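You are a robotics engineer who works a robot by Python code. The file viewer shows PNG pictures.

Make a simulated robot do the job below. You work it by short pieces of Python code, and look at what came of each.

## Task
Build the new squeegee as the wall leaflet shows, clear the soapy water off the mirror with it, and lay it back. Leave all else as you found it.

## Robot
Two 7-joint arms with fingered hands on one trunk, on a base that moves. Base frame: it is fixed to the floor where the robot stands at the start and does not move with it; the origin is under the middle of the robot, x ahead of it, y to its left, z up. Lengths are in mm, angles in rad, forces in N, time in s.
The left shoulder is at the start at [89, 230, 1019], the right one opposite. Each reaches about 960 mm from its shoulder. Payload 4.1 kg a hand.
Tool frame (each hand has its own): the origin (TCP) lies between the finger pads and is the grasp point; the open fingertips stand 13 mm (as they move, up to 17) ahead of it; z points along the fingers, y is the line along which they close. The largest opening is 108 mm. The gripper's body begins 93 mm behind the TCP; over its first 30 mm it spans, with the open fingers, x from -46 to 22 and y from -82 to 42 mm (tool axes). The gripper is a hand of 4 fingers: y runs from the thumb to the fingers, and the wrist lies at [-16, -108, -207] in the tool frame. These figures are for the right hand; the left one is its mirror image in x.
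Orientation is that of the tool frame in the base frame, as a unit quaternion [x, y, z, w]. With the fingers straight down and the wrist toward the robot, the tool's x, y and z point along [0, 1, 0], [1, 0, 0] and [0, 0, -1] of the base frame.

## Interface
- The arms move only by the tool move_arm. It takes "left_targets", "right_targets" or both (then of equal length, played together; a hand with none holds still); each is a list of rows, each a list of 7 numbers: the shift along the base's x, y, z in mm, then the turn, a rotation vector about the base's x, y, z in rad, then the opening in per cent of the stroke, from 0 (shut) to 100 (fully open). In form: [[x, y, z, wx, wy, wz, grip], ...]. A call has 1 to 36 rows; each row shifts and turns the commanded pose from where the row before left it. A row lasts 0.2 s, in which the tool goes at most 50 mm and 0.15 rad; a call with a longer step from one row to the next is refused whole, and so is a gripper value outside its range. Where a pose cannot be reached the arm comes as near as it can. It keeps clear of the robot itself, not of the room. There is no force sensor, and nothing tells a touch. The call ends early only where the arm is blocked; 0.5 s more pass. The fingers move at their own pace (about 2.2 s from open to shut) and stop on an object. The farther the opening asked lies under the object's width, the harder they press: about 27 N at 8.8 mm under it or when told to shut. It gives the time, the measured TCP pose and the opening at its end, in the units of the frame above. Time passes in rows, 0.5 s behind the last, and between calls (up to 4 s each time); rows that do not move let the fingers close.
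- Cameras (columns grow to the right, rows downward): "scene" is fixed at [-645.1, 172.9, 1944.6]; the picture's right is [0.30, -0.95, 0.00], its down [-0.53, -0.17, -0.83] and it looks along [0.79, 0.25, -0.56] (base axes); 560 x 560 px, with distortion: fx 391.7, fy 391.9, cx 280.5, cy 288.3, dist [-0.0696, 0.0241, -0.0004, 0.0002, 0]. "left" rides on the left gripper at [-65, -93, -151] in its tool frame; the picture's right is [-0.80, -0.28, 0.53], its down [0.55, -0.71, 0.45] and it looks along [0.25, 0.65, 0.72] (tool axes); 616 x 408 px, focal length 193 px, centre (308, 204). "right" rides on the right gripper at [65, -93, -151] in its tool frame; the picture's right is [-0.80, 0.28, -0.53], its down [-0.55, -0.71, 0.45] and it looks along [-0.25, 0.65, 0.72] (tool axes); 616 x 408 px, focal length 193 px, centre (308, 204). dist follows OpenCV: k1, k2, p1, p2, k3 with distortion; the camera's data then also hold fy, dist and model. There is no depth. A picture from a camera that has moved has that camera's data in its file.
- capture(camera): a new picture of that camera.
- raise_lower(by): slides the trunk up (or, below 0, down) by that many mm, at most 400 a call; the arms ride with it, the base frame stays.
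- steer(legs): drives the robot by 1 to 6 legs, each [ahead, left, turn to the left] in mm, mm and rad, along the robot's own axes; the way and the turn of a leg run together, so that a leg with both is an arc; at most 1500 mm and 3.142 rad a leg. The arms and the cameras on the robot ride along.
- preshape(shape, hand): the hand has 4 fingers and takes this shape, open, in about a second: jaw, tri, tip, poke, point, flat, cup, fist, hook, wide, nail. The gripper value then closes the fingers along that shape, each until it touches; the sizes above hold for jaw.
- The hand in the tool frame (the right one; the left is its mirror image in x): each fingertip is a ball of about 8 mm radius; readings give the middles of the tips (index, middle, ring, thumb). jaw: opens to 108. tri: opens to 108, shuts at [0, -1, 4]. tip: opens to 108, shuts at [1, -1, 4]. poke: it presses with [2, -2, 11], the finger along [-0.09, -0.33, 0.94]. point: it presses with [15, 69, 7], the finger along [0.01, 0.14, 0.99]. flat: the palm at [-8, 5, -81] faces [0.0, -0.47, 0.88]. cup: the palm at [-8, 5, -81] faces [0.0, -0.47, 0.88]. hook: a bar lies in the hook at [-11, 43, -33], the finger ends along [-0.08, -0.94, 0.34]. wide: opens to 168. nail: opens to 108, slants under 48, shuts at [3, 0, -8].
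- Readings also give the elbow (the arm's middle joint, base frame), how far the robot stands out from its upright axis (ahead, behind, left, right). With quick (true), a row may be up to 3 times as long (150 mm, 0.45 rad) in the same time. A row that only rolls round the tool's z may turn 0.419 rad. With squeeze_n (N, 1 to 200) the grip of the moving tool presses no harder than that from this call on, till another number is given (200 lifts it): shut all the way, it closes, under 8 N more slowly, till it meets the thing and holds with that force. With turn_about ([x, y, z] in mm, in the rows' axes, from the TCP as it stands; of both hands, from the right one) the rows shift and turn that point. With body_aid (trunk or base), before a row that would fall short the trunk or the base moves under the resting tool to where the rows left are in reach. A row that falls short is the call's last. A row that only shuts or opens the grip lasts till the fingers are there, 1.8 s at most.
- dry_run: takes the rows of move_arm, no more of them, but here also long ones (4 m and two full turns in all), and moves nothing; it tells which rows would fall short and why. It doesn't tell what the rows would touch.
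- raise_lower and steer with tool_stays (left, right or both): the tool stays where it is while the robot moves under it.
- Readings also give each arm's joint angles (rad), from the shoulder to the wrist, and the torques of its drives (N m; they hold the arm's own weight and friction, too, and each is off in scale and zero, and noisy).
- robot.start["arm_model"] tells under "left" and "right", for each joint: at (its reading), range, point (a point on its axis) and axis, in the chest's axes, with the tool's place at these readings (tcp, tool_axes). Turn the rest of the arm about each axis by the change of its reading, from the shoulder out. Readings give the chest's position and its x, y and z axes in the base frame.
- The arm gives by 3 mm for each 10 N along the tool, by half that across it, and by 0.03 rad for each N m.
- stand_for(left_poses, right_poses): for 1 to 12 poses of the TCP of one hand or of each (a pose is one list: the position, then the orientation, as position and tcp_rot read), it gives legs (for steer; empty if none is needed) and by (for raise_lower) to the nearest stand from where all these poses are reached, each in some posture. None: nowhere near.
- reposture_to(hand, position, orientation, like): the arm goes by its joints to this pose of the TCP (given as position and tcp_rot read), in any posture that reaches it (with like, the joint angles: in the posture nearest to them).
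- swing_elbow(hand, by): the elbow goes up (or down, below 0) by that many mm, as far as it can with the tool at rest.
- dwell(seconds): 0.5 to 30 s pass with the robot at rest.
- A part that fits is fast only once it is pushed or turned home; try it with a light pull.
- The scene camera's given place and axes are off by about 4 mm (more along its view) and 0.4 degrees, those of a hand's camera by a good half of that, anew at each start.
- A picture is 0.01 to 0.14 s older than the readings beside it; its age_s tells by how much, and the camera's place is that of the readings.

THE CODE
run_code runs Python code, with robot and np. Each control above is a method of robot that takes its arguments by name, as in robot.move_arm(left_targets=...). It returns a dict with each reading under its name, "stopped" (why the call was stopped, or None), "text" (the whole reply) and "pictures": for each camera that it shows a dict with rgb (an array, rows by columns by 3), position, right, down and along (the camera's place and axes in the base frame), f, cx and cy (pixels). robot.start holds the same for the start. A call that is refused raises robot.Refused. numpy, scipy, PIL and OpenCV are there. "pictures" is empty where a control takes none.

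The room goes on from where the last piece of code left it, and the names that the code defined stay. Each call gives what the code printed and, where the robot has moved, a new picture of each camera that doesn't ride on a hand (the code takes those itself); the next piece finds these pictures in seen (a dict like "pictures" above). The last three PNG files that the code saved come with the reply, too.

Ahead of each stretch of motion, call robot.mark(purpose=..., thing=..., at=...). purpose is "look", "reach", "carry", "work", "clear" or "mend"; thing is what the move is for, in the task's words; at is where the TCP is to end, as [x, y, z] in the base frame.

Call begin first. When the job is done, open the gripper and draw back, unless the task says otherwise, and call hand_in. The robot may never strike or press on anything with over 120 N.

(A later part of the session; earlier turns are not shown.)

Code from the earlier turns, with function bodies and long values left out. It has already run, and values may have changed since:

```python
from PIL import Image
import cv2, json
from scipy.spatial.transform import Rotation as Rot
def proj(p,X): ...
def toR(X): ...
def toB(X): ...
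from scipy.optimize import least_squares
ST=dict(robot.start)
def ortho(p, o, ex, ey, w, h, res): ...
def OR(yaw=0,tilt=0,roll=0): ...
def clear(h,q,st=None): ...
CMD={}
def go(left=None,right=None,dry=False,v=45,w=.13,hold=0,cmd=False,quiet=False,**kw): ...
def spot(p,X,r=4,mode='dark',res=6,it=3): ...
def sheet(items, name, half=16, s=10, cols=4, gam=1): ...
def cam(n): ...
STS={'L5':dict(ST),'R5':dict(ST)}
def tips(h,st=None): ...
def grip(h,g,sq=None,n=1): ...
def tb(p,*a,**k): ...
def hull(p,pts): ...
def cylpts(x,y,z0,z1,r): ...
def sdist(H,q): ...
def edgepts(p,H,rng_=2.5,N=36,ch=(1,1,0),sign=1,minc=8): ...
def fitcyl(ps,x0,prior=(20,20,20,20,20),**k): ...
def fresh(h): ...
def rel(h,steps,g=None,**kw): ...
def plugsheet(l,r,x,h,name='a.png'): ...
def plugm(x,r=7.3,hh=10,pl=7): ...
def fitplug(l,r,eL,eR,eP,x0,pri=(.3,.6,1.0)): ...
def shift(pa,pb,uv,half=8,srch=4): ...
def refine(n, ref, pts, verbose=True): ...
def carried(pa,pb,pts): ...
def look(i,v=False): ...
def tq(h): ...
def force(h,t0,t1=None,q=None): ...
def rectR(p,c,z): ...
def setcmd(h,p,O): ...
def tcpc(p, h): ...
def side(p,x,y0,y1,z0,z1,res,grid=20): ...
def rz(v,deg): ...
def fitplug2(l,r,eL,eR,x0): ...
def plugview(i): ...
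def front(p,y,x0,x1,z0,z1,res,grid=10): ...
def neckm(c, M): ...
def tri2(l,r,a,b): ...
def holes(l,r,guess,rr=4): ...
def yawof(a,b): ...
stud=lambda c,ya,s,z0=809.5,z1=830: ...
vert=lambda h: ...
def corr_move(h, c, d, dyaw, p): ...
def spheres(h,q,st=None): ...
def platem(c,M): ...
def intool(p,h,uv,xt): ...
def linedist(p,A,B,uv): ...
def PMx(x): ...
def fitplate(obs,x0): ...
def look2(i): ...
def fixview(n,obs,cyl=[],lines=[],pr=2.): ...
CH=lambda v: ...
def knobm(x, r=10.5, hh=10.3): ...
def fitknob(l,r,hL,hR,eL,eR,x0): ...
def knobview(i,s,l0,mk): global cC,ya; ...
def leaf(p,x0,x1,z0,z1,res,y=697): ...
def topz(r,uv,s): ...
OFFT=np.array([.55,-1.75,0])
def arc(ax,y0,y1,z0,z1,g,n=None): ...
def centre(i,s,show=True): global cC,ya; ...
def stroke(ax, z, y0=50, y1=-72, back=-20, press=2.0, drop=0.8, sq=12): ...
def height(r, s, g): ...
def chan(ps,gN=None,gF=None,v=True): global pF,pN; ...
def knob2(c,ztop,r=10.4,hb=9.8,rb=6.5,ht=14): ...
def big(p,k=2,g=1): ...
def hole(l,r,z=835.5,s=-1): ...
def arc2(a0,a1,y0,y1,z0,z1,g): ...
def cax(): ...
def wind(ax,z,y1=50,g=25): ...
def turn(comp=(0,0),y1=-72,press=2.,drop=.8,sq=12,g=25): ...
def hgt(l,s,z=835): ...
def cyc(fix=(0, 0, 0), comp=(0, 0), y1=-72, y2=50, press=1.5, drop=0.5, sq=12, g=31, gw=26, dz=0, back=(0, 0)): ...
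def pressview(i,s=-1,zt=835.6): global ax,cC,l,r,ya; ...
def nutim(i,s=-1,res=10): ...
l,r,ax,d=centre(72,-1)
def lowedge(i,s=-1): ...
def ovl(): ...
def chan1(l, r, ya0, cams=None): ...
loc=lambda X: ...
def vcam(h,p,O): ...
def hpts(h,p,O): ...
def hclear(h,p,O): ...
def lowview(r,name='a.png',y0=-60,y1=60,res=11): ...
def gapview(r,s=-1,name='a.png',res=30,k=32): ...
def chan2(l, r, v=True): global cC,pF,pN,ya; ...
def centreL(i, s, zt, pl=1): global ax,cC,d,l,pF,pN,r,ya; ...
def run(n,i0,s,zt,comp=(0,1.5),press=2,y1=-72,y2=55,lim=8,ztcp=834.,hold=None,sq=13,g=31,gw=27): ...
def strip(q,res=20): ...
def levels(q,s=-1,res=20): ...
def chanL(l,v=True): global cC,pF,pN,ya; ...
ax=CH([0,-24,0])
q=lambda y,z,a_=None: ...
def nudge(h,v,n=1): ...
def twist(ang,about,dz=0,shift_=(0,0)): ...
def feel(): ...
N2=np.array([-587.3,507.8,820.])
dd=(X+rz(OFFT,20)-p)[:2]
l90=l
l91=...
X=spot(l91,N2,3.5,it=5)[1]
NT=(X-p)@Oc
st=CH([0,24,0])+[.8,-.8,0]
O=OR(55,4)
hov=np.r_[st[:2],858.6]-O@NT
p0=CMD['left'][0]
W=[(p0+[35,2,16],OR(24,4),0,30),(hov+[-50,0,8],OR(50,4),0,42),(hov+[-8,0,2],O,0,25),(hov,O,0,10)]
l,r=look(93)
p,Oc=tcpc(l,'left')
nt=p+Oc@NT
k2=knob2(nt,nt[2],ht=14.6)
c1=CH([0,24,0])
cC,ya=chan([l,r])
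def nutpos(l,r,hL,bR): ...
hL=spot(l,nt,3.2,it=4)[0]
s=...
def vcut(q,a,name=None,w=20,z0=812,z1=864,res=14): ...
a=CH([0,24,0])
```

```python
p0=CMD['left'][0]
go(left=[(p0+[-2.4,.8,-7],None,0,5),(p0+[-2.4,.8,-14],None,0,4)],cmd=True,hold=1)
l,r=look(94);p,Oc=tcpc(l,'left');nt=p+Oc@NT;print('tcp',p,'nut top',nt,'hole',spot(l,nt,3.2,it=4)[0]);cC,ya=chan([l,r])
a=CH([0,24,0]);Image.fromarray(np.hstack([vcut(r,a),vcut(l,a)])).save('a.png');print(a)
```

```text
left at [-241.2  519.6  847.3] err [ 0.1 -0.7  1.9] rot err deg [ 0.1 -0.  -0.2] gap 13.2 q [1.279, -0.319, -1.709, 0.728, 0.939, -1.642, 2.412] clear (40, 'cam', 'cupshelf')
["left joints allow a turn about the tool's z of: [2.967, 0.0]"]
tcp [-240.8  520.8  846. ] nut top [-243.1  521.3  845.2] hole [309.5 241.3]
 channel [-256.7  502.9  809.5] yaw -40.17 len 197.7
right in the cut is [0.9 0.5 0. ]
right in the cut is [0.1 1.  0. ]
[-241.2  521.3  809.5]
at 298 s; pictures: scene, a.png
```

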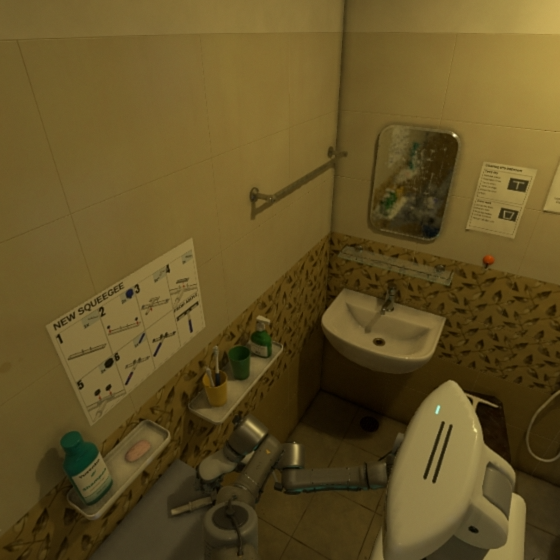

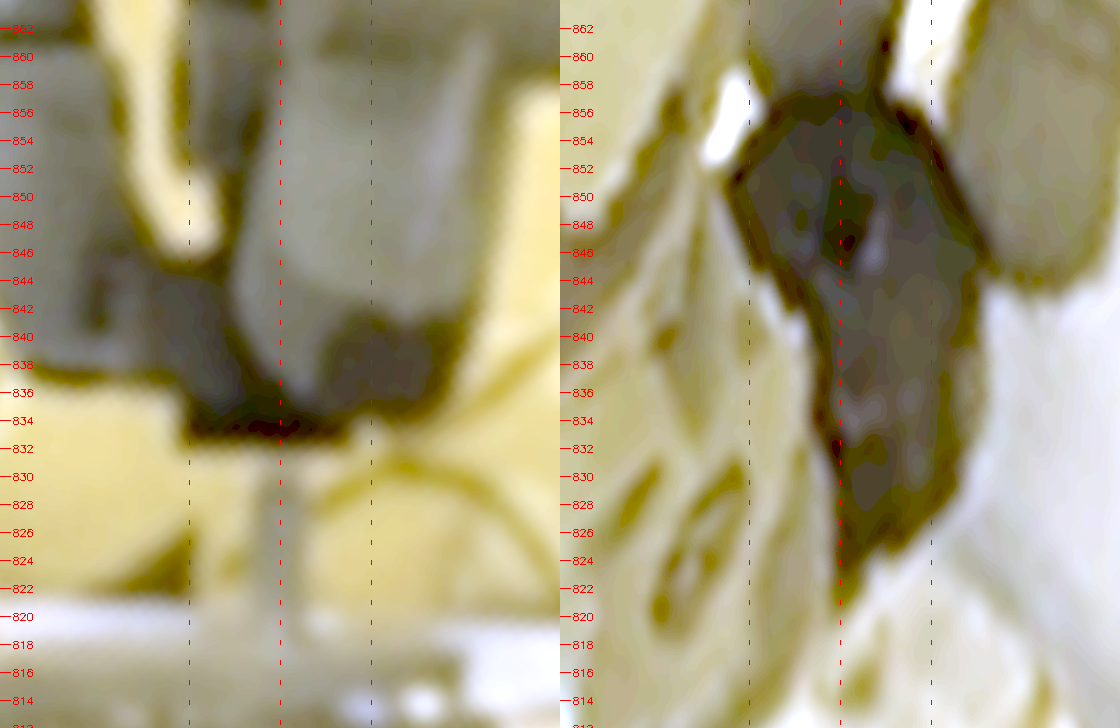

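```python
p0=CMD['left'][0]
go(left=[(p0+[1.1,-.3,-1],None,0,1.6),(p0+[1.1,-.3,-6],None,0,2.5)],cmd=True)
l,r=look(95);p,Oc=tcpc(l,'left');nt=p+Oc@NT;h=spot(l,nt,3.2,it=4)[0];print('tcp',p,'nut top',nt,'hole',h)
o1=vcut(r,a)
if p[2]<841.8 and np.abs(h-hL).max()<1.2:
    go(left=[(p0+[1.1,-.3,-12],None,0,2.5)],cmd=True,hold=1)
    l,r=look(96);p,Oc=tcpc(l,'left');nt=p+Oc@NT;print('tcp',p,'nut top',nt,'hole',spot(l,nt,3.2,it=4)[0])
cC,ya=chan([l,r]);a=CH([0,24,0]);Image.fromarray(np.hstack([o1,vcut(r,a)])).save('a.png');print(a)
```

```text
left at [-238.7  520.3  843.7] err [1.5 0.2 4.3] rot err deg [ 0.1 -0.  -0.2] gap 14.8 q [1.349, -0.33, -1.848, 0.737, 1.114, -1.58, 2.457] clear (41, 'cam', 'cupshelf')
["left joints allow a turn about the tool's z of: [2.967, 0.0]"]
tcp [-239.5  519.9  843.1] nut top [-241.8  520.4  842.3] hole [309.1 241.5]
right in the cut is [0.9 0.5 0. ]
 channel [-256.5  502.9  809.5] yaw -40.2 len 197.6
right in the cut is [0.9 0.5 0. ]
[-241.   521.2  809.5]
at 299 s; pictures: scene, a.png
```

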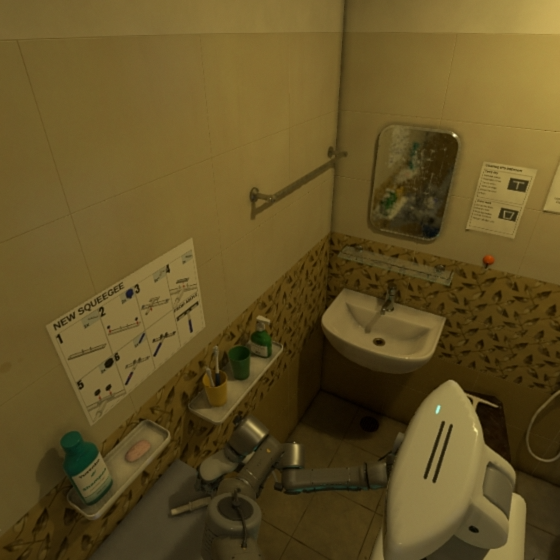

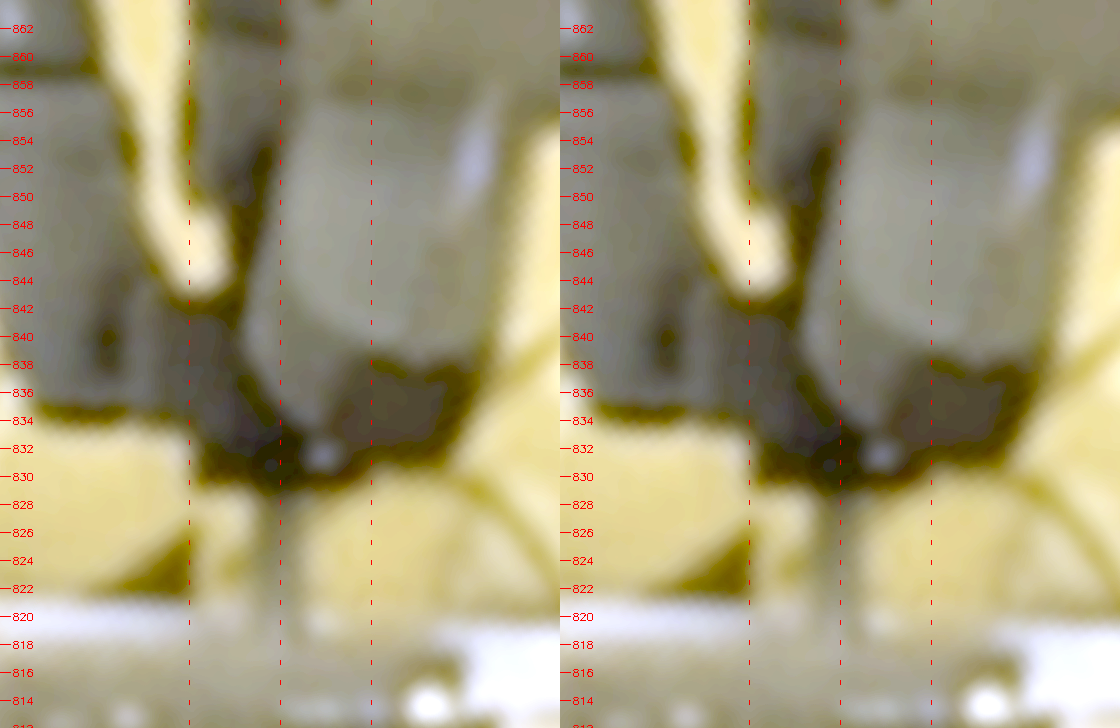

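```python
print('force',force('left',np.array(STS['L94']['left_joint torques'])),STS['L94']['left_joint torques'],tq('left'))
print('chest',STS['L94']['chest position'] if 'chest position' in ST else [k for k in ST if 'chest' in k or 'trunk' in k],[ (k,STS['L94'][k],ST[k]) for k in ST if 'chest' in k or 'trunk' in k])
h=spot(l,nt,3.2,it=4)[0];bR=proj(r,toB(np.r_[(a+np.array([.87,.5,0])*.15)[:2],829.6]))[0];n_=nutpos(l,r,h,bR);print(n_-a)
Image.fromarray(np.hstack([vcut(r,a),vcut(l,a)])).save('a.png')
sheet([('94',cam('L94'),(312,243)),('95',l,(312,243))],'b.png',half=24,s=12,gam=.55)
```

```text
force [-0.3 -2.1  2.2] [17.34, 1.45, 5.09, 1.0, -1.71, -0.48, 0.12] [16.8  1.2  4.5 -1.4 -1.4 -0.4 -0. ]
chest [-413.7, 1.6, 1306.7] [('trunk travel left (down, up)', [-814.0, 126.0], [-814.0, 126.0]), ('chest position', [-413.7, 1.6, 1306.7], [-413.7, 1.6, 1307.2]), ('chest axes', [[0.2078, 0.9782, -0.0035], [-0.9782, 0.2078, 0.0022], [0.0028, 0.003, 1.0]], [[0.2078, 0.9782, -0.0034], [-0.9782, 0.2078, 0.0022], [0.0028, 0.0029, 1.0]])]
nut top [-240.5  520.2  844.4] [ 0.3  0.  -0.1 -0.2]
[ 0.5 -1.  34.9]
right in the cut is [0.9 0.5 0. ]
right in the cut is [0.1 1.  0. ]
at 299 s; pictures: a.png, b.png
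```

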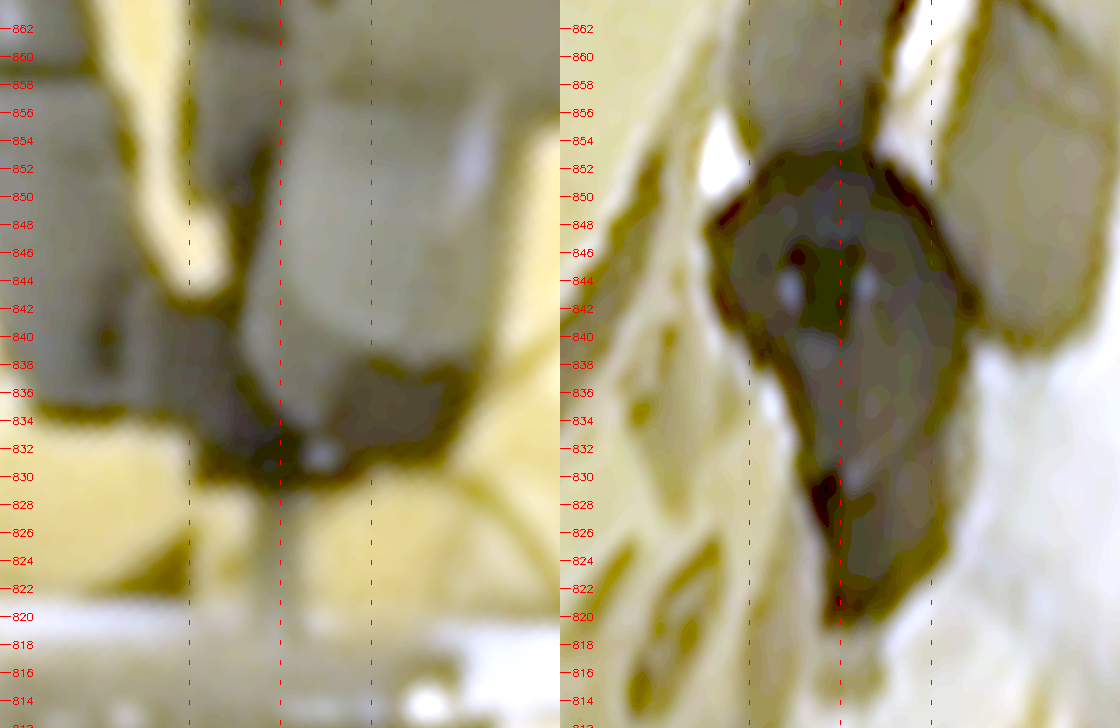

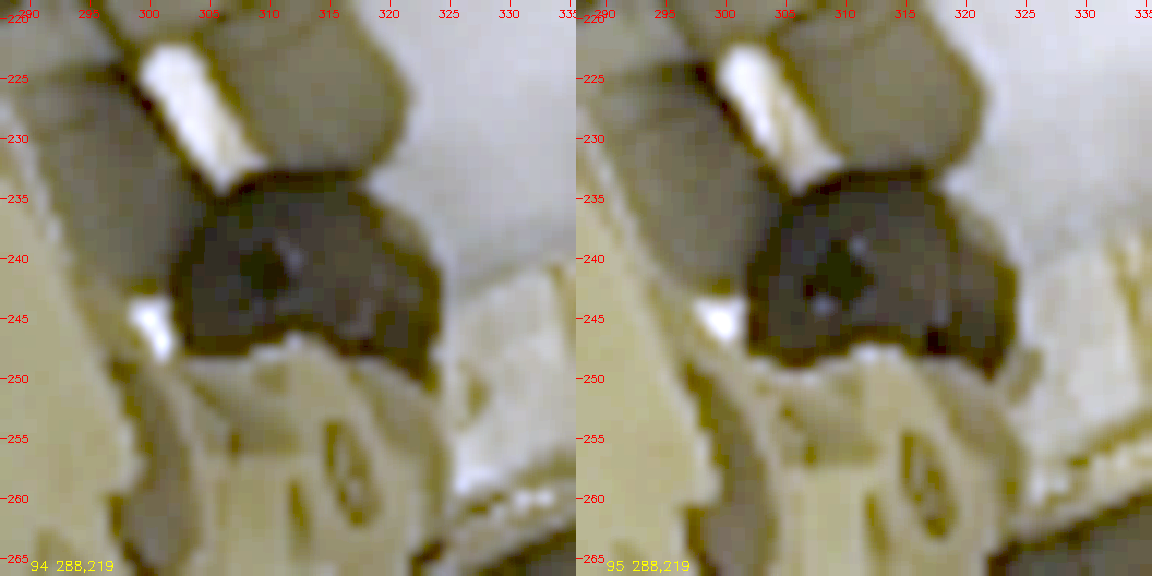

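```python
p0=CMD['left'][0]
go(left=[(p0+[-.7,1.4,1.5],None,0,2.2),(p0+[-.7,1.4,-2],None,0,1.8)],cmd=True,hold=1)
l,r=look(96);p,Oc=tcpc(l,'left');nt=p+Oc@NT;h=spot(l,nt,3.2,it=4)[0];print('tcp',p,'nut top',nt,'hole',h)
cC,ya=chan([l,r]);a=CH([0,24,0]);Image.fromarray(np.hstack([vcut(r,a),vcut(l,a)])).save('a.png');print(a)
```

```text
left at [-239.2  521.9  842.7] err [1.8 0.5 5.3] rot err deg [ 0.1 -0.  -0.2] gap 14.8 q [1.347, -0.333, -1.85, 0.723, 1.114, -1.576, 2.449] clear (39, 'cam', 'cupshelf')
["left joints allow a turn about the tool's z of: [2.967, 0.0]"]
tcp [-240.   521.6  842.8] nut top [-242.2  522.1  842. ] hole [309.2 241.8]
 channel [-256.6  502.9  809.5] yaw -40.25 len 197.6
right in the cut is [0.9 0.5 0. ]
right in the cut is [0. 1. 0.]
[-241.1  521.2  809.5]
at 301 s; pictures: scene, a.png
```

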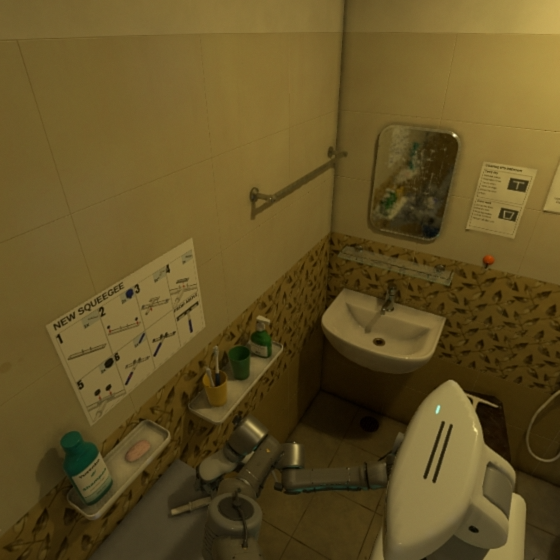

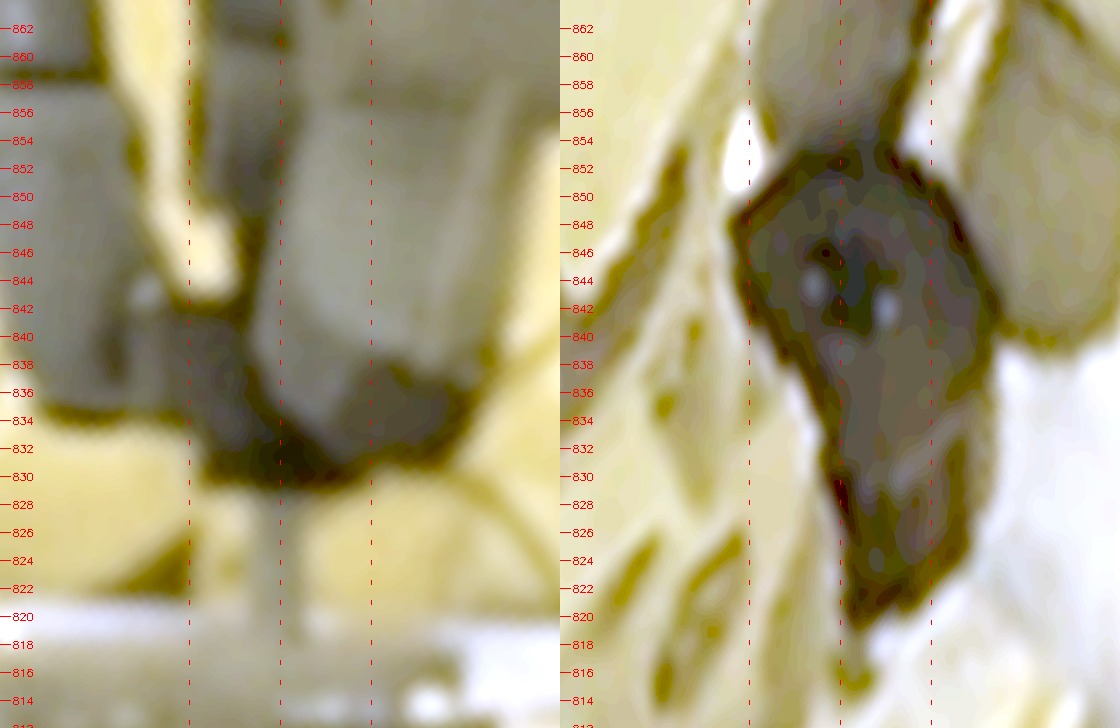

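```python
robot.mark(purpose='work',thing='second thumb nut',at=list(toB([a[0],a[1],835])))
twist(-17,a,dz=-3,shift_=(-.4,-.6))
l,r=look(97);p,Oc=tcpc(l,'left');nt=p+Oc@NT;h=spot(l,nt,3.2,it=4)[0];print('cmd',CMD['left'][0],'tcp',p,'nut top',nt,'hole',h)
cC,ya=chan([l,r]);a=CH([0,24,0]);Image.fromarray(np.hstack([vcut(r,a),vcut(l,a)])).save('a.png');print(a)
```

```text
["left joints allow a turn about the tool's z of: [2.793, -0.175]"]
cmd [-241.3  520.5  834.4] tcp [-240.4  520.1  839.8] nut top [-242.4  521.3  838.9] hole [309.2 241.7]
 channel [-260.7  499.3  809.5] yaw -39.9 len 188.1
right in the cut is [0.9 0.5 0. ]
right in the cut is [0.3 1.  0. ]
[-245.3  517.7  809.5]
at 302 s; pictures: scene, a.png
```

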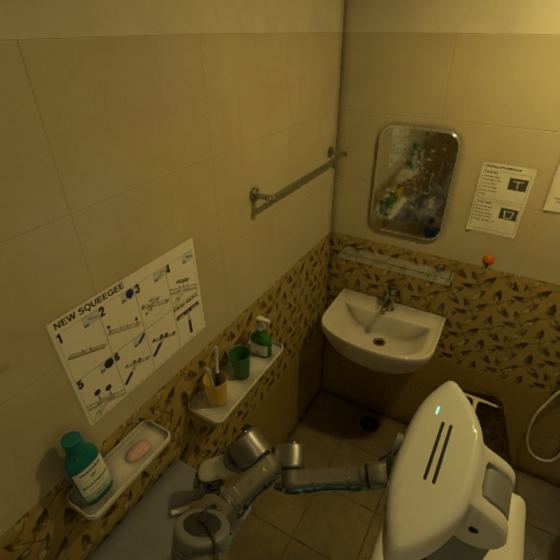

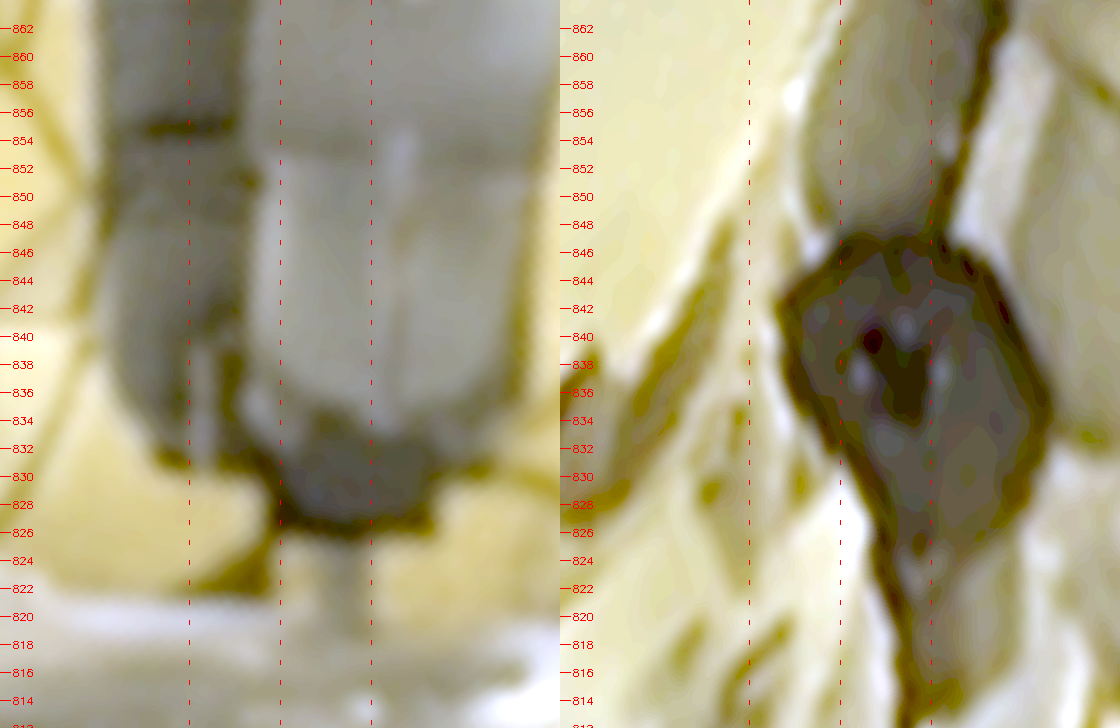

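```python
cC,ya=np.array([-256.6,502.9,809.5]),-40.25;pN,pF=CH([0,-99,0]),CH([0,99,0]);a=CH([0,24,0])
twist(-58,a,dz=-4.5)
l,r=look(98);p,Oc=tcpc(l,'left');nt=p+Oc@NT;h=spot(l,nt,3.2,it=4)[0];print('cmd',CMD['left'][0],'tcp',p,'nut top',nt,'hole',h,ST['left_joint angles'])
chanL(l);a=CH([0,24,0]);lowview(r)
Image.fromarray(np.vstack([big(l),big(r)])).save('b.png')
```

```text
["left joints allow a turn about the tool's z of: [1.745, -1.396]"]
cmd [-242.6  520.4  829.9] tcp [-241.   519.4  835.4] nut top [-241.1  521.8  834.6] hole [309.3 241.6] [1.306, 0.155, -1.911, 1.415, 0.417, -0.949, 1.854]
 channel [-259.   512.9  809.5] yaw -46.6 len 186.0
at 305 s; pictures: scene, a.png, b.png
```

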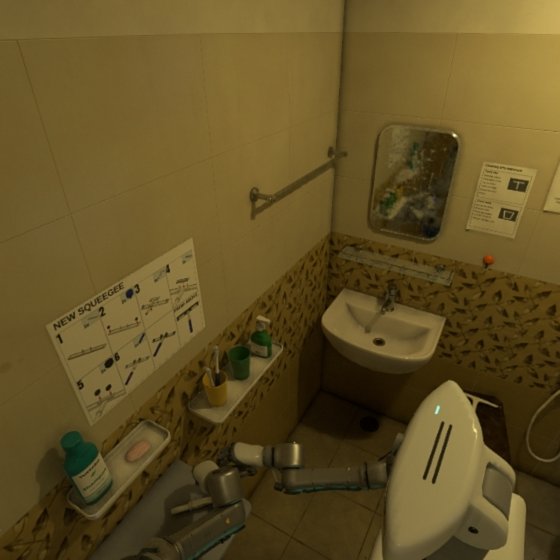

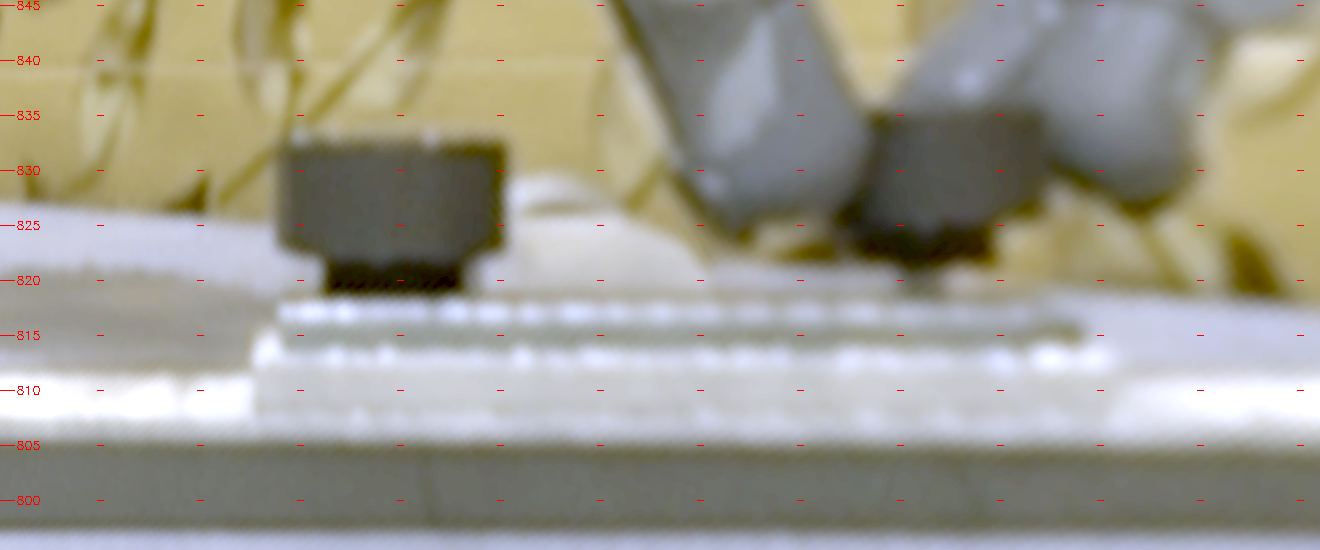

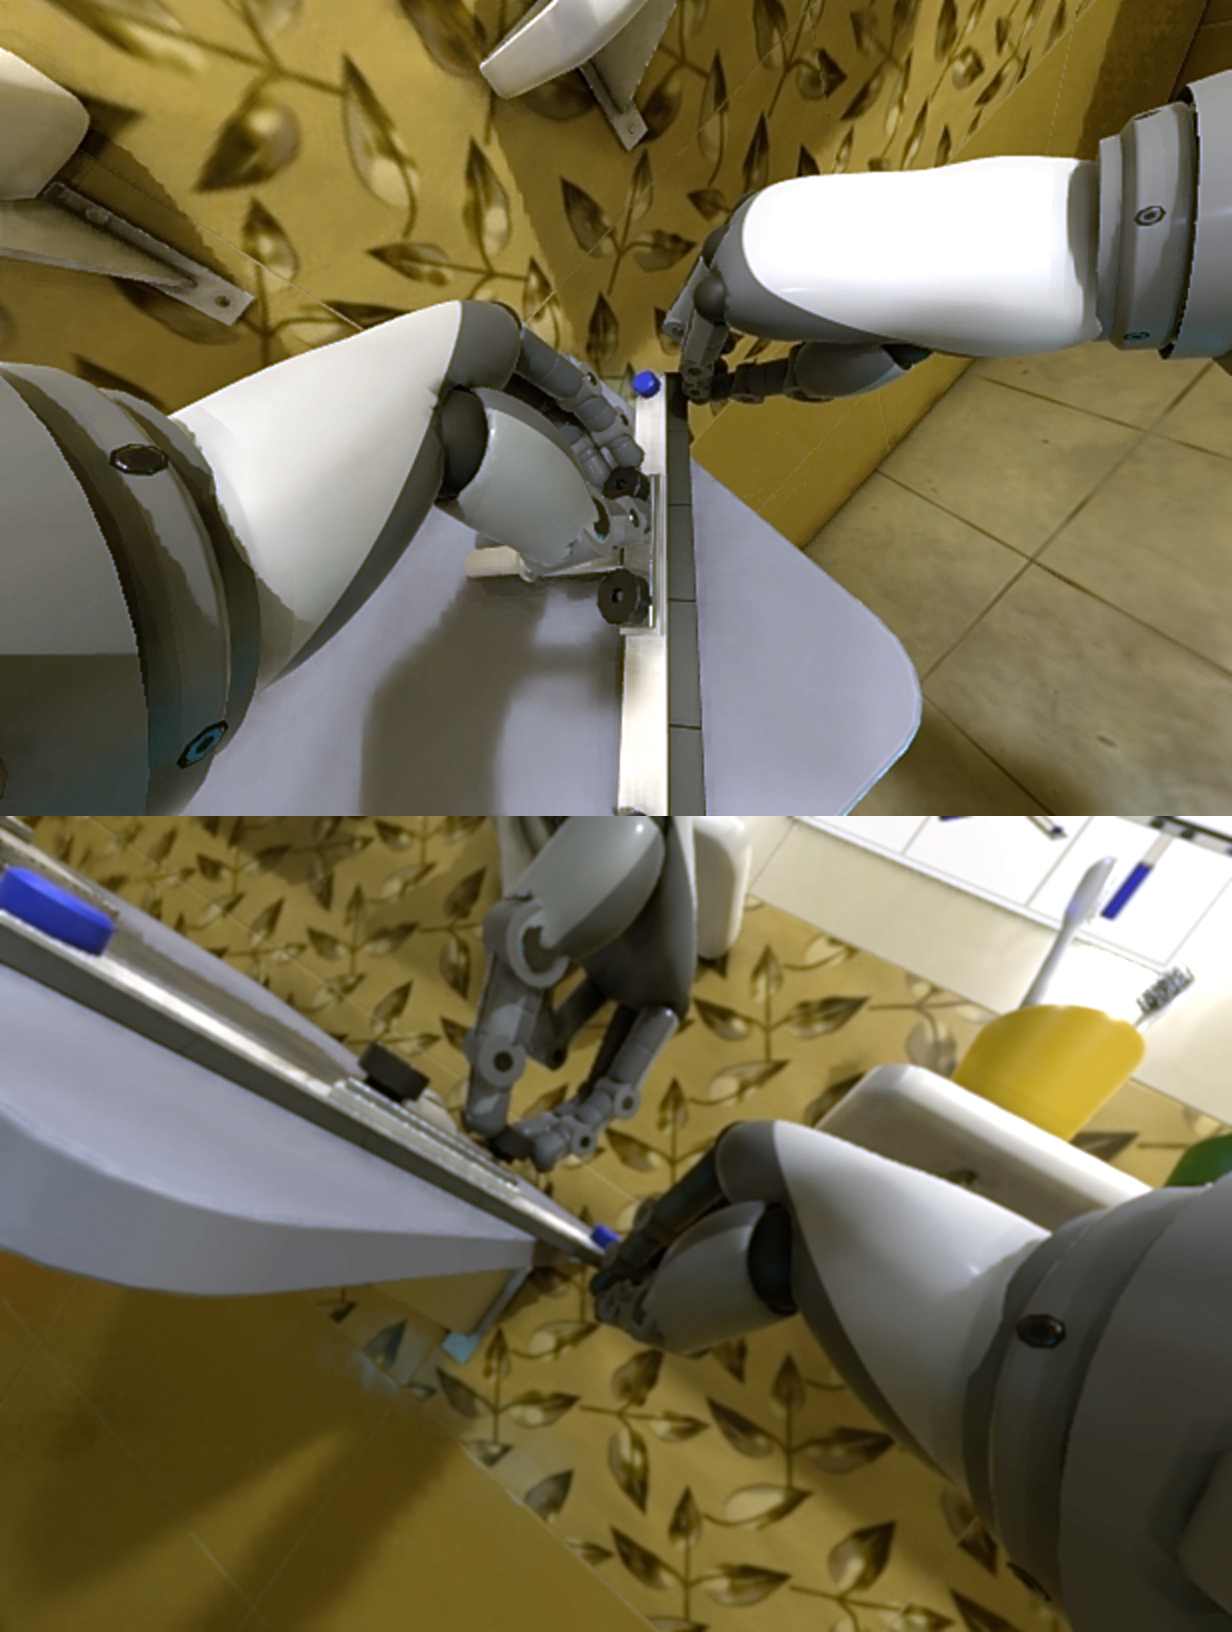

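```python
twist(-50,a,dz=2.5)
l,r=look(99);p,Oc=tcpc(l,'left');print('cmd',CMD['left'][0],'tcp',p,ST['left_joint angles'],clear('left',ST['left_joint angles']))
Image.fromarray(np.vstack([big(l),big(r)])).save('b.png')
```

```text
["left joints allow a turn about the tool's z of: [0.873, -2.269]"]
cmd [-243.9  521.   832.4] tcp [-242.8  521.5  837.8] [1.429, 0.223, -2.112, 1.264, 0.4, -0.063, 1.347] (54, 'fing', 'table')
at 306 s; pictures: scene, b.png
```

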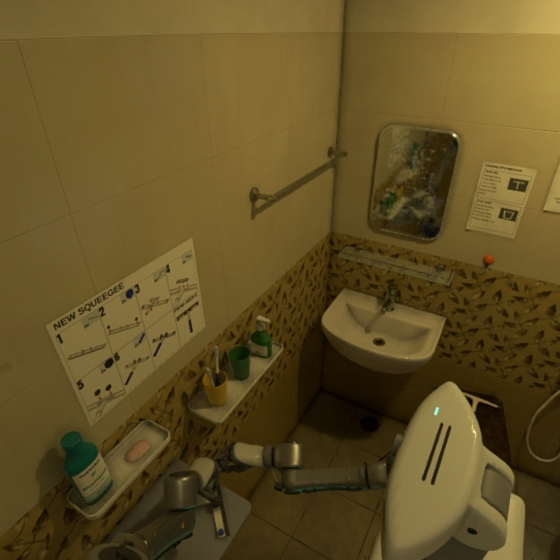

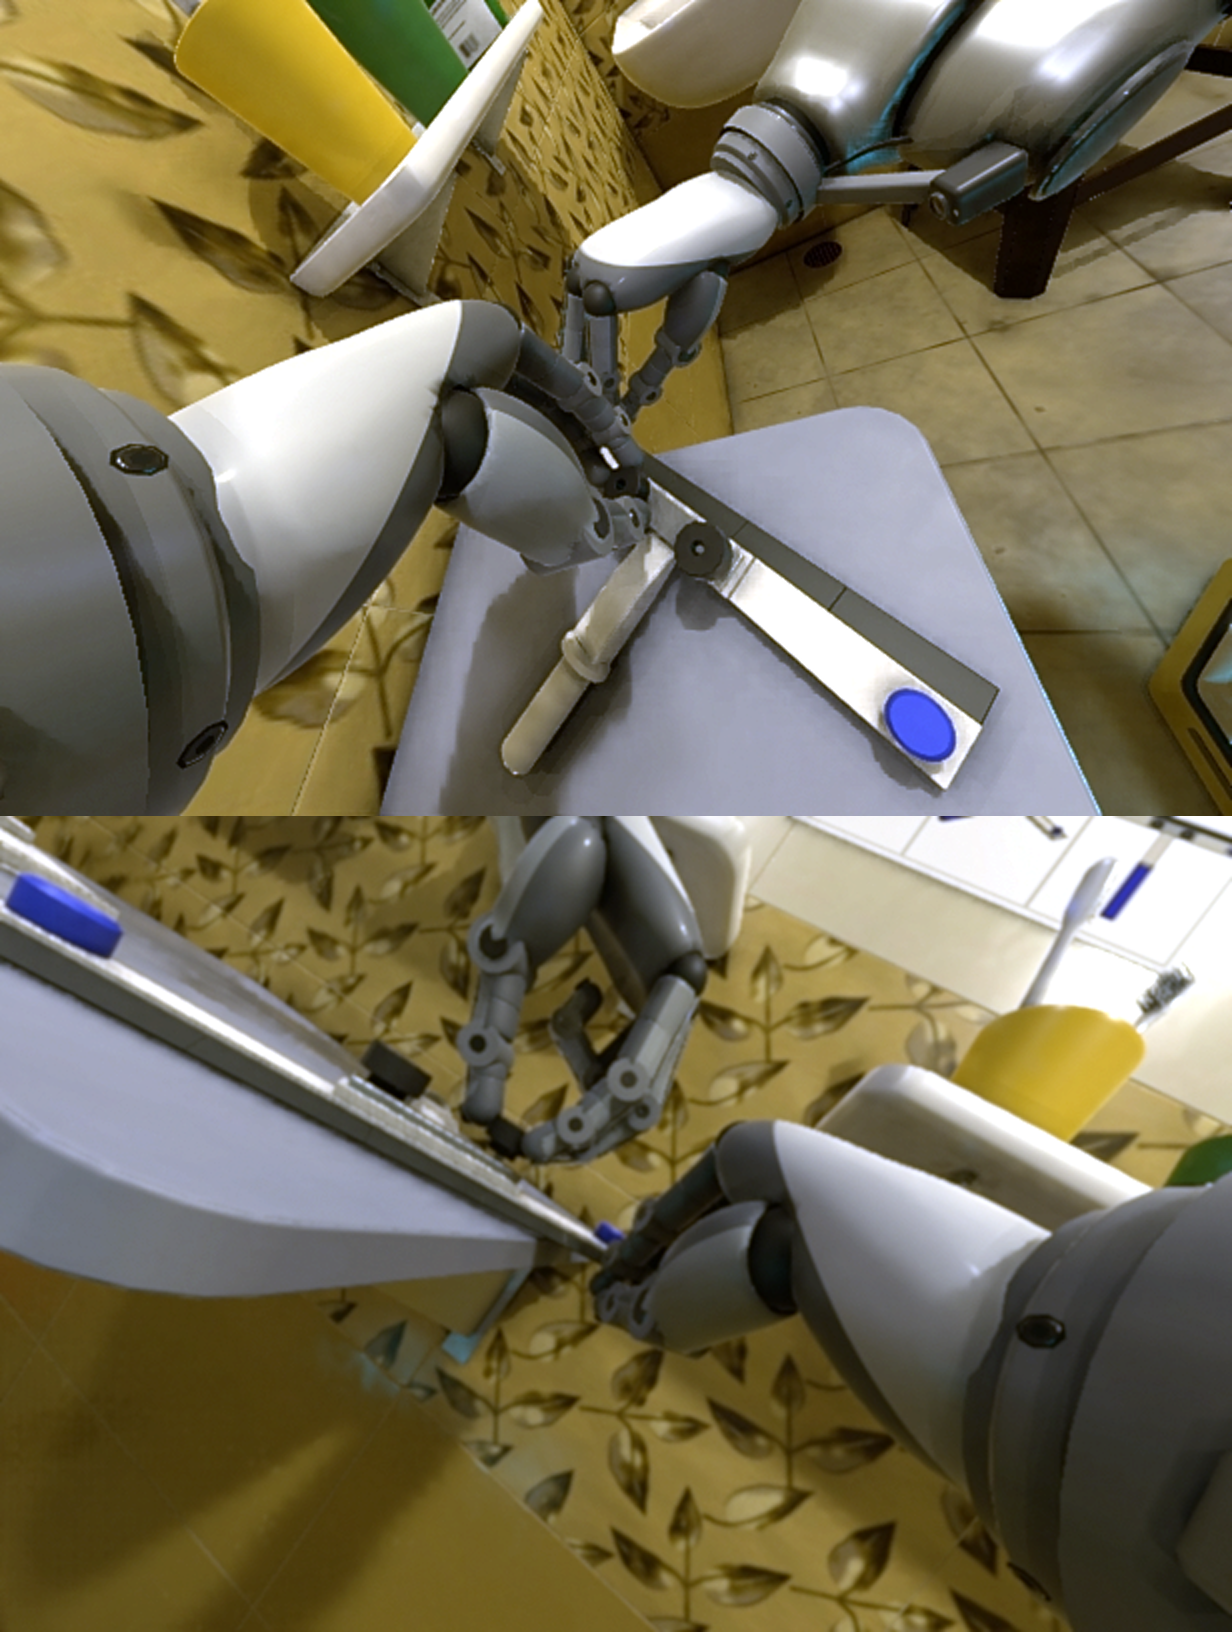

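```python
def lowim(q,y0=-45,y1=45,res=14,z0=800,z1=842):
    im=ortho(q,CH([0,y0,z1-809.5]),rz([0,1,0],ya),[0,0,-1],y1-y0,z1-z0,res).astype(float);im=np.ascontiguousarray(((im/[1,.85,.45]/np.percentile(im[...,0],99)).clip(0,1)**.6*255).astype(np.uint8))
    for z in range(z0,z1,2):
        y=int((z1-z)*res);cv2.line(im,(0,y),(14,y),(255,0,0),1);cv2.putText(im,str(z),(16,y+4),0,.4,(255,0,0))
        for x in range(100,im.shape[1],100): cv2.line(im,(x-3,y),(x+3,y),(255,0,0),1)
    return im
Image.fromarray(np.vstack([lowim(cam('R98')),lowim(r)])).save('a.png')
```

```text
at 306 s; pictures: a.png
```

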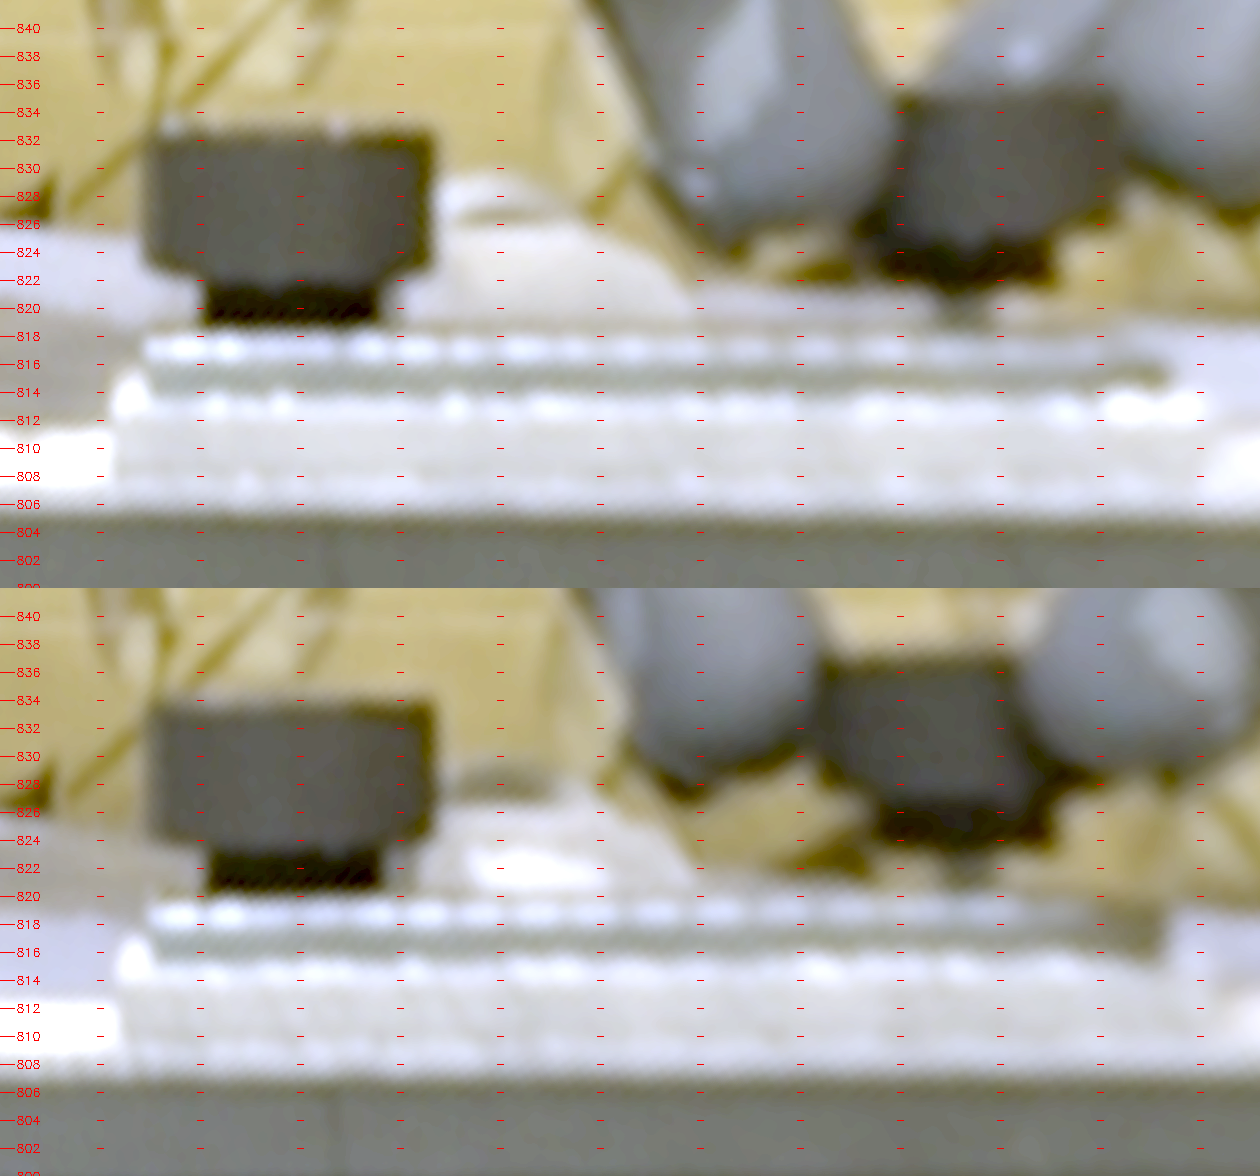

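```python
CMD['left']=(CMD['left'][0]+[0,0,5.4],CMD['left'][1])
robot.mark(purpose='work',thing='second thumb nut',at=list(toB([a[0],a[1],833.5])))
nudge('left',[0,0,-2.6]);grip('left',25)
a_,y=cax();go(left=arc2(a_,a_+[.3,-.3,0],y,52,CMD['left'][0][2],834.3,24),cmd=True,w=.145,quiet=True)
ok=centreL(100,1,835.5)
def gap2():
    im=ortho(r,CH([0,-42,30]),rz([0,1,0],ya),[0,0,-1],84,36,20).astype(np.float32)[...,:2].sum(2);zs=839.5-(np.arange(im.shape[0])+.5)/20;ys=(np.arange(im.shape[1])+.5)/20-42;o=[]
    for s in(-1,1):
        pr=im[:,(np.abs(ys-24*s)>3)&(np.abs(ys-24*s)<5.5)].mean(1);w=(zs>816.5)&(zs<824);p=pr[w];z=zs[w];k=p.argmin();th_=p[k]+.35*(p[k:].max()-p[k]);o.append(round(z[k+np.argmax(p[k:]>th_)],2))
    print(' boss bottoms',o,'diff',round(o[1]-o[0],2));return o[1]-o[0]
gap2()
if ok and np.abs(d).max()<4:
    for k in range(4):
        y_=ya;run(1,101+k,1,835.5-.28*k,comp=(0,.8),press=2,y1=-72,y2=52,ztcp=834-.28*k,g=25,gw=24,sq=12);gap2()
        if np.abs(d).max()>4.5 or abs(ya-y_)>8: break
Image.fromarray(lowim(r)).save('a.png');Image.fromarray(big(l)).save('b.png')
```

```text
left at [-243.1  520.3  836.3] gap 14.7 tips [[-9.2, 13.4, 4.1], [10.4, 13.4, 3.7], [27.0, -4.7, -71.3], [-0.3, -14.8, 2.4]]
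left gap 26.5 at [-243.2  520.1  836.1] tips [[-8.7, 21.4, 4.1], [10.2, 21.0, 3.8], [27.4, -7.9, -59.8], [0.9, -22.0, 3.1]]
["left joints allow a turn about the tool's z of: [2.967, 0.0]"]
100 ax [-242.9  521.9] yaw -42.3 len 74.9 tcp z 833.7 off [-2.3 -0.1] 
 boss bottoms [np.float64(818.02), np.float64(821.32)] diff 3.3
35 rows; at [-242.   520.8  834.1] gap 27.7 None
101 ax [-243.7  518.8] yaw -41.5 len 75.0 tcp z 833.7 off [-0.2 -3.2] 
 boss bottoms [np.float64(817.98), np.float64(821.18)] diff 3.2
35 rows; at [-242.6  518.3  835.5] gap 24.8 None
102 ax [-245.5  518.7] yaw -42.1 len 74.8 tcp z 834.5 off [-1.7  0. ] 
 boss bottoms [np.float64(817.98), np.float64(820.72)] diff 2.74
35 rows; at [-241.7  518.8  834.8] gap 26.6 None
103 ax [-244.8  519.4] yaw -41.8 len 75.5 tcp z 834.3 off [-0.1 -0.5] 
 boss bottoms [np.float64(818.12), np.float64(820.68)] diff 2.56
34 rows; at [-241.1  518.6  834.9] gap 26.6 None
104 ax [-246.3  518.5] yaw -42.6 len 75.3 tcp z 834.2 off [-1.6 -1.5] 
 boss bottoms [np.float64(817.98), np.float64(820.22)] diff 2.24
at 351 s; pictures: scene, a.png, b.png
```

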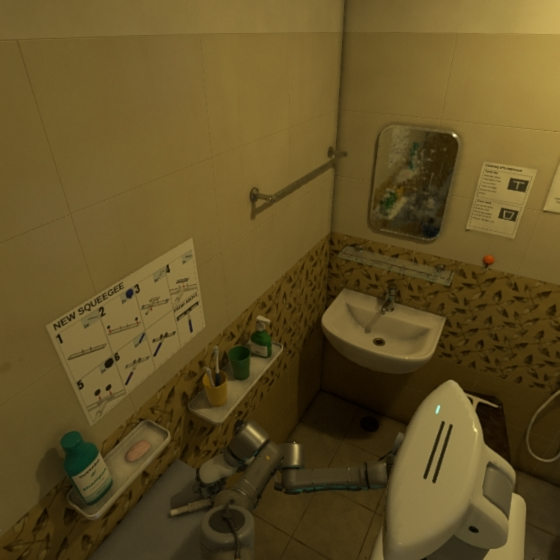

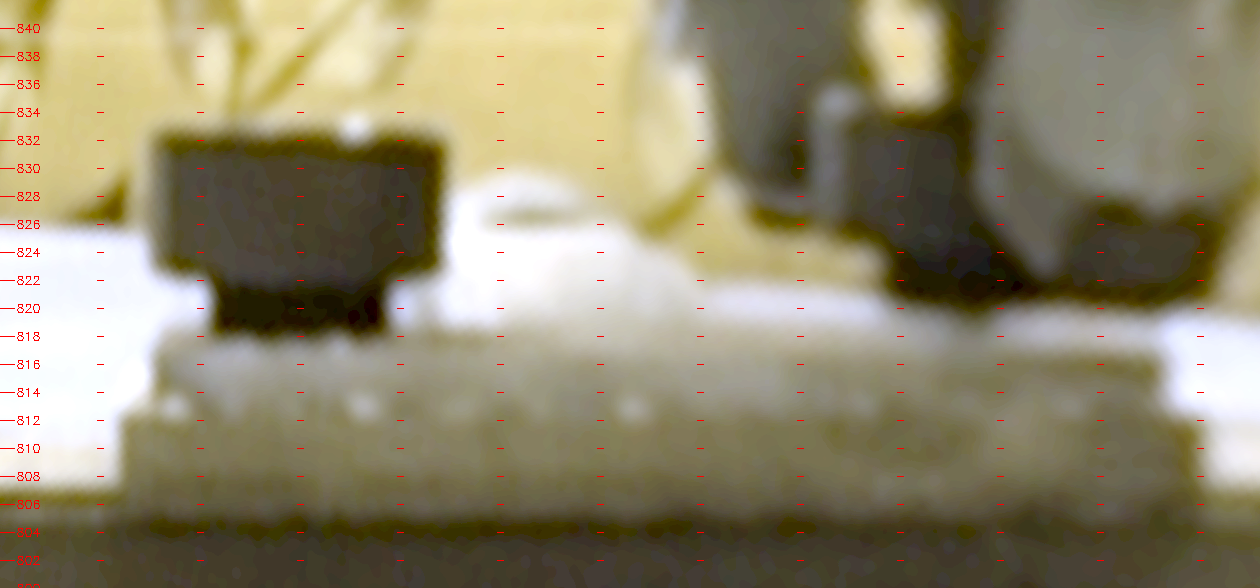

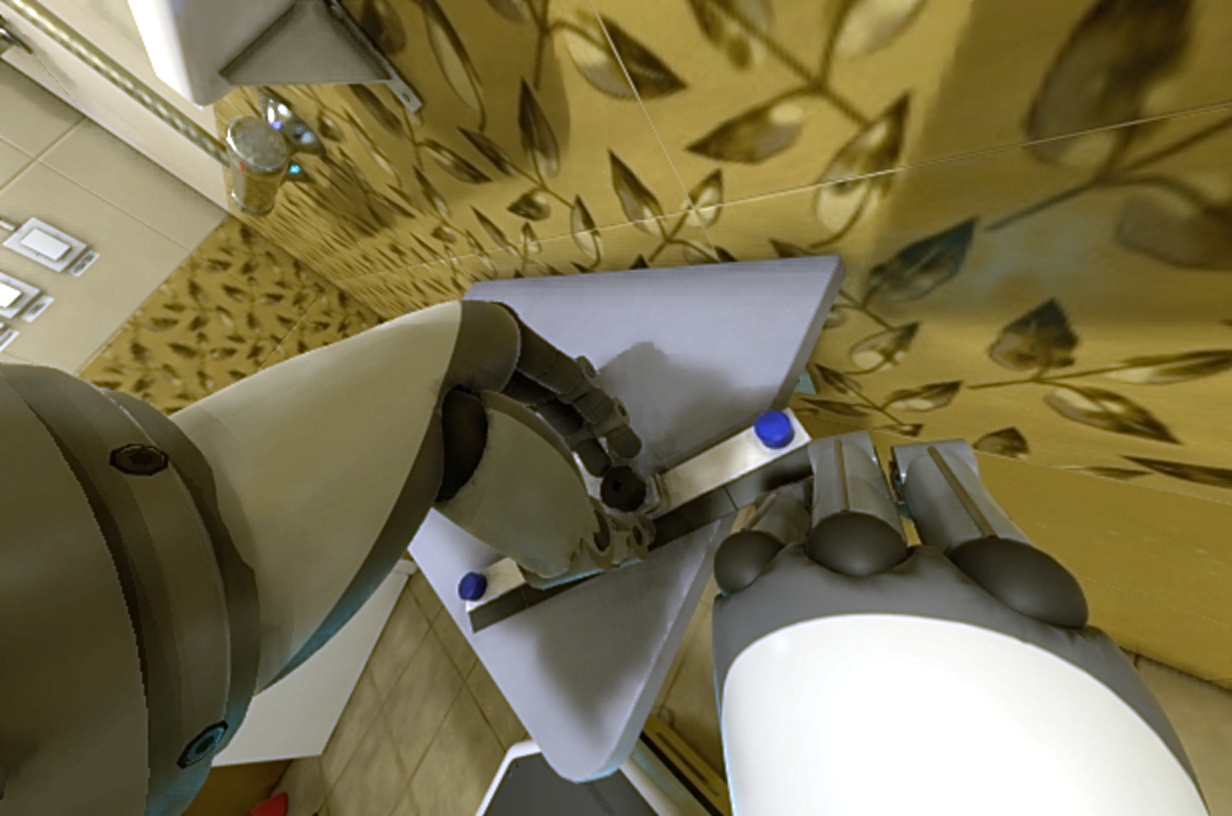

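```python
def strokes(i0,n,g0,stop_at=.45):
    gp=g0
    for k in range(n):
        y_=ya;zt=832.3+gp;z=tcpc(l,'left')[0][2];fx=np.r_[d*.8,np.clip(max(zt-1.7,831.3)-z,-1.6,1)*.85]
        if np.abs(fx).max()<.7: fx*=0
        cyc(fix=fx,comp=(.9,1.8),y1=-72,y2=52,press=2,drop=.3,sq=12,back=(-.9,-1.8),dz=0,g=25,gw=24)
        ok=centreL(i0+k,1,zt-.27);g_=gap2();gp=.5*(gp-.27)+.5*g_ if abs(g_-gp+.27)<.5 else gp-.27
        if not ok or np.abs(d).max()>4.5 or abs(ya-y_)>8 or gp<stop_at: print('stop');break
    print('gap',gp,'stop at',loc(tips('right')[0]));return gp
robot.mark(purpose='work',thing='second thumb nut',at=list(toB([ax[0],ax[1],832])))
gp=strokes(105,6,2.24)
Image.fromarray(lowim(r)).save('a.png');Image.fromarray(big(l)).save('b.png')
```

```text
35 rows; at [-244.2  516.6  833.5] gap 25.8 None
105 ax [-246.8  519.2] yaw -43.1 len 75.3 tcp z 833.8 off [-1.   1.3] 
 boss bottoms [np.float64(817.92), np.float64(819.68)] diff 1.76
35 rows; at [-243.6  518.   834. ] gap 27.0 None
106 ax [-246.6  520.4] yaw -47.7 len 75.2 tcp z 832.9 off [-0.3  1.4] 
 boss bottoms [np.float64(818.02), np.float64(819.42)] diff 1.4
35 rows; at [-245.5  520.6  832.8] gap 27.8 None
107 ax [-247.7  520.7] yaw -48.3 len 75.3 tcp z 832.2 off [-0.9 -0.7] 
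 boss bottoms [np.float64(817.98), np.float64(819.28)] diff 1.3
34 rows; at [-243.3  519.8  833. ] gap 27.6 None
108 ax [-248.3  521.4] yaw -46.1 len 75.6 tcp z 833.1 off [-1.1  0.9] 
 boss bottoms [np.float64(817.98), np.float64(818.98)] diff 1.0
35 rows; at [-245.3  520.4  832.7] gap 27.1 None
109 ax [-249.9  522. ] yaw -46.8 len 75.7 tcp z 831.9 off [-2.   0.3] 
 boss bottoms [np.float64(817.92), np.float64(818.72)] diff 0.8
35 rows; at [-246.7  519.2  832.5] gap 27.1 None
110 ax [-250.7  521.4] yaw -50.5 len 75.9 tcp z 831.8 off [-1.3  0.2] 
 boss bottoms [np.float64(817.88), np.float64(818.32)] diff 0.44
gap 0.4667187500000406 stop at [ 25.9 103.9 -15. ]
at 419 s; pictures: scene, a.png, b.png
```

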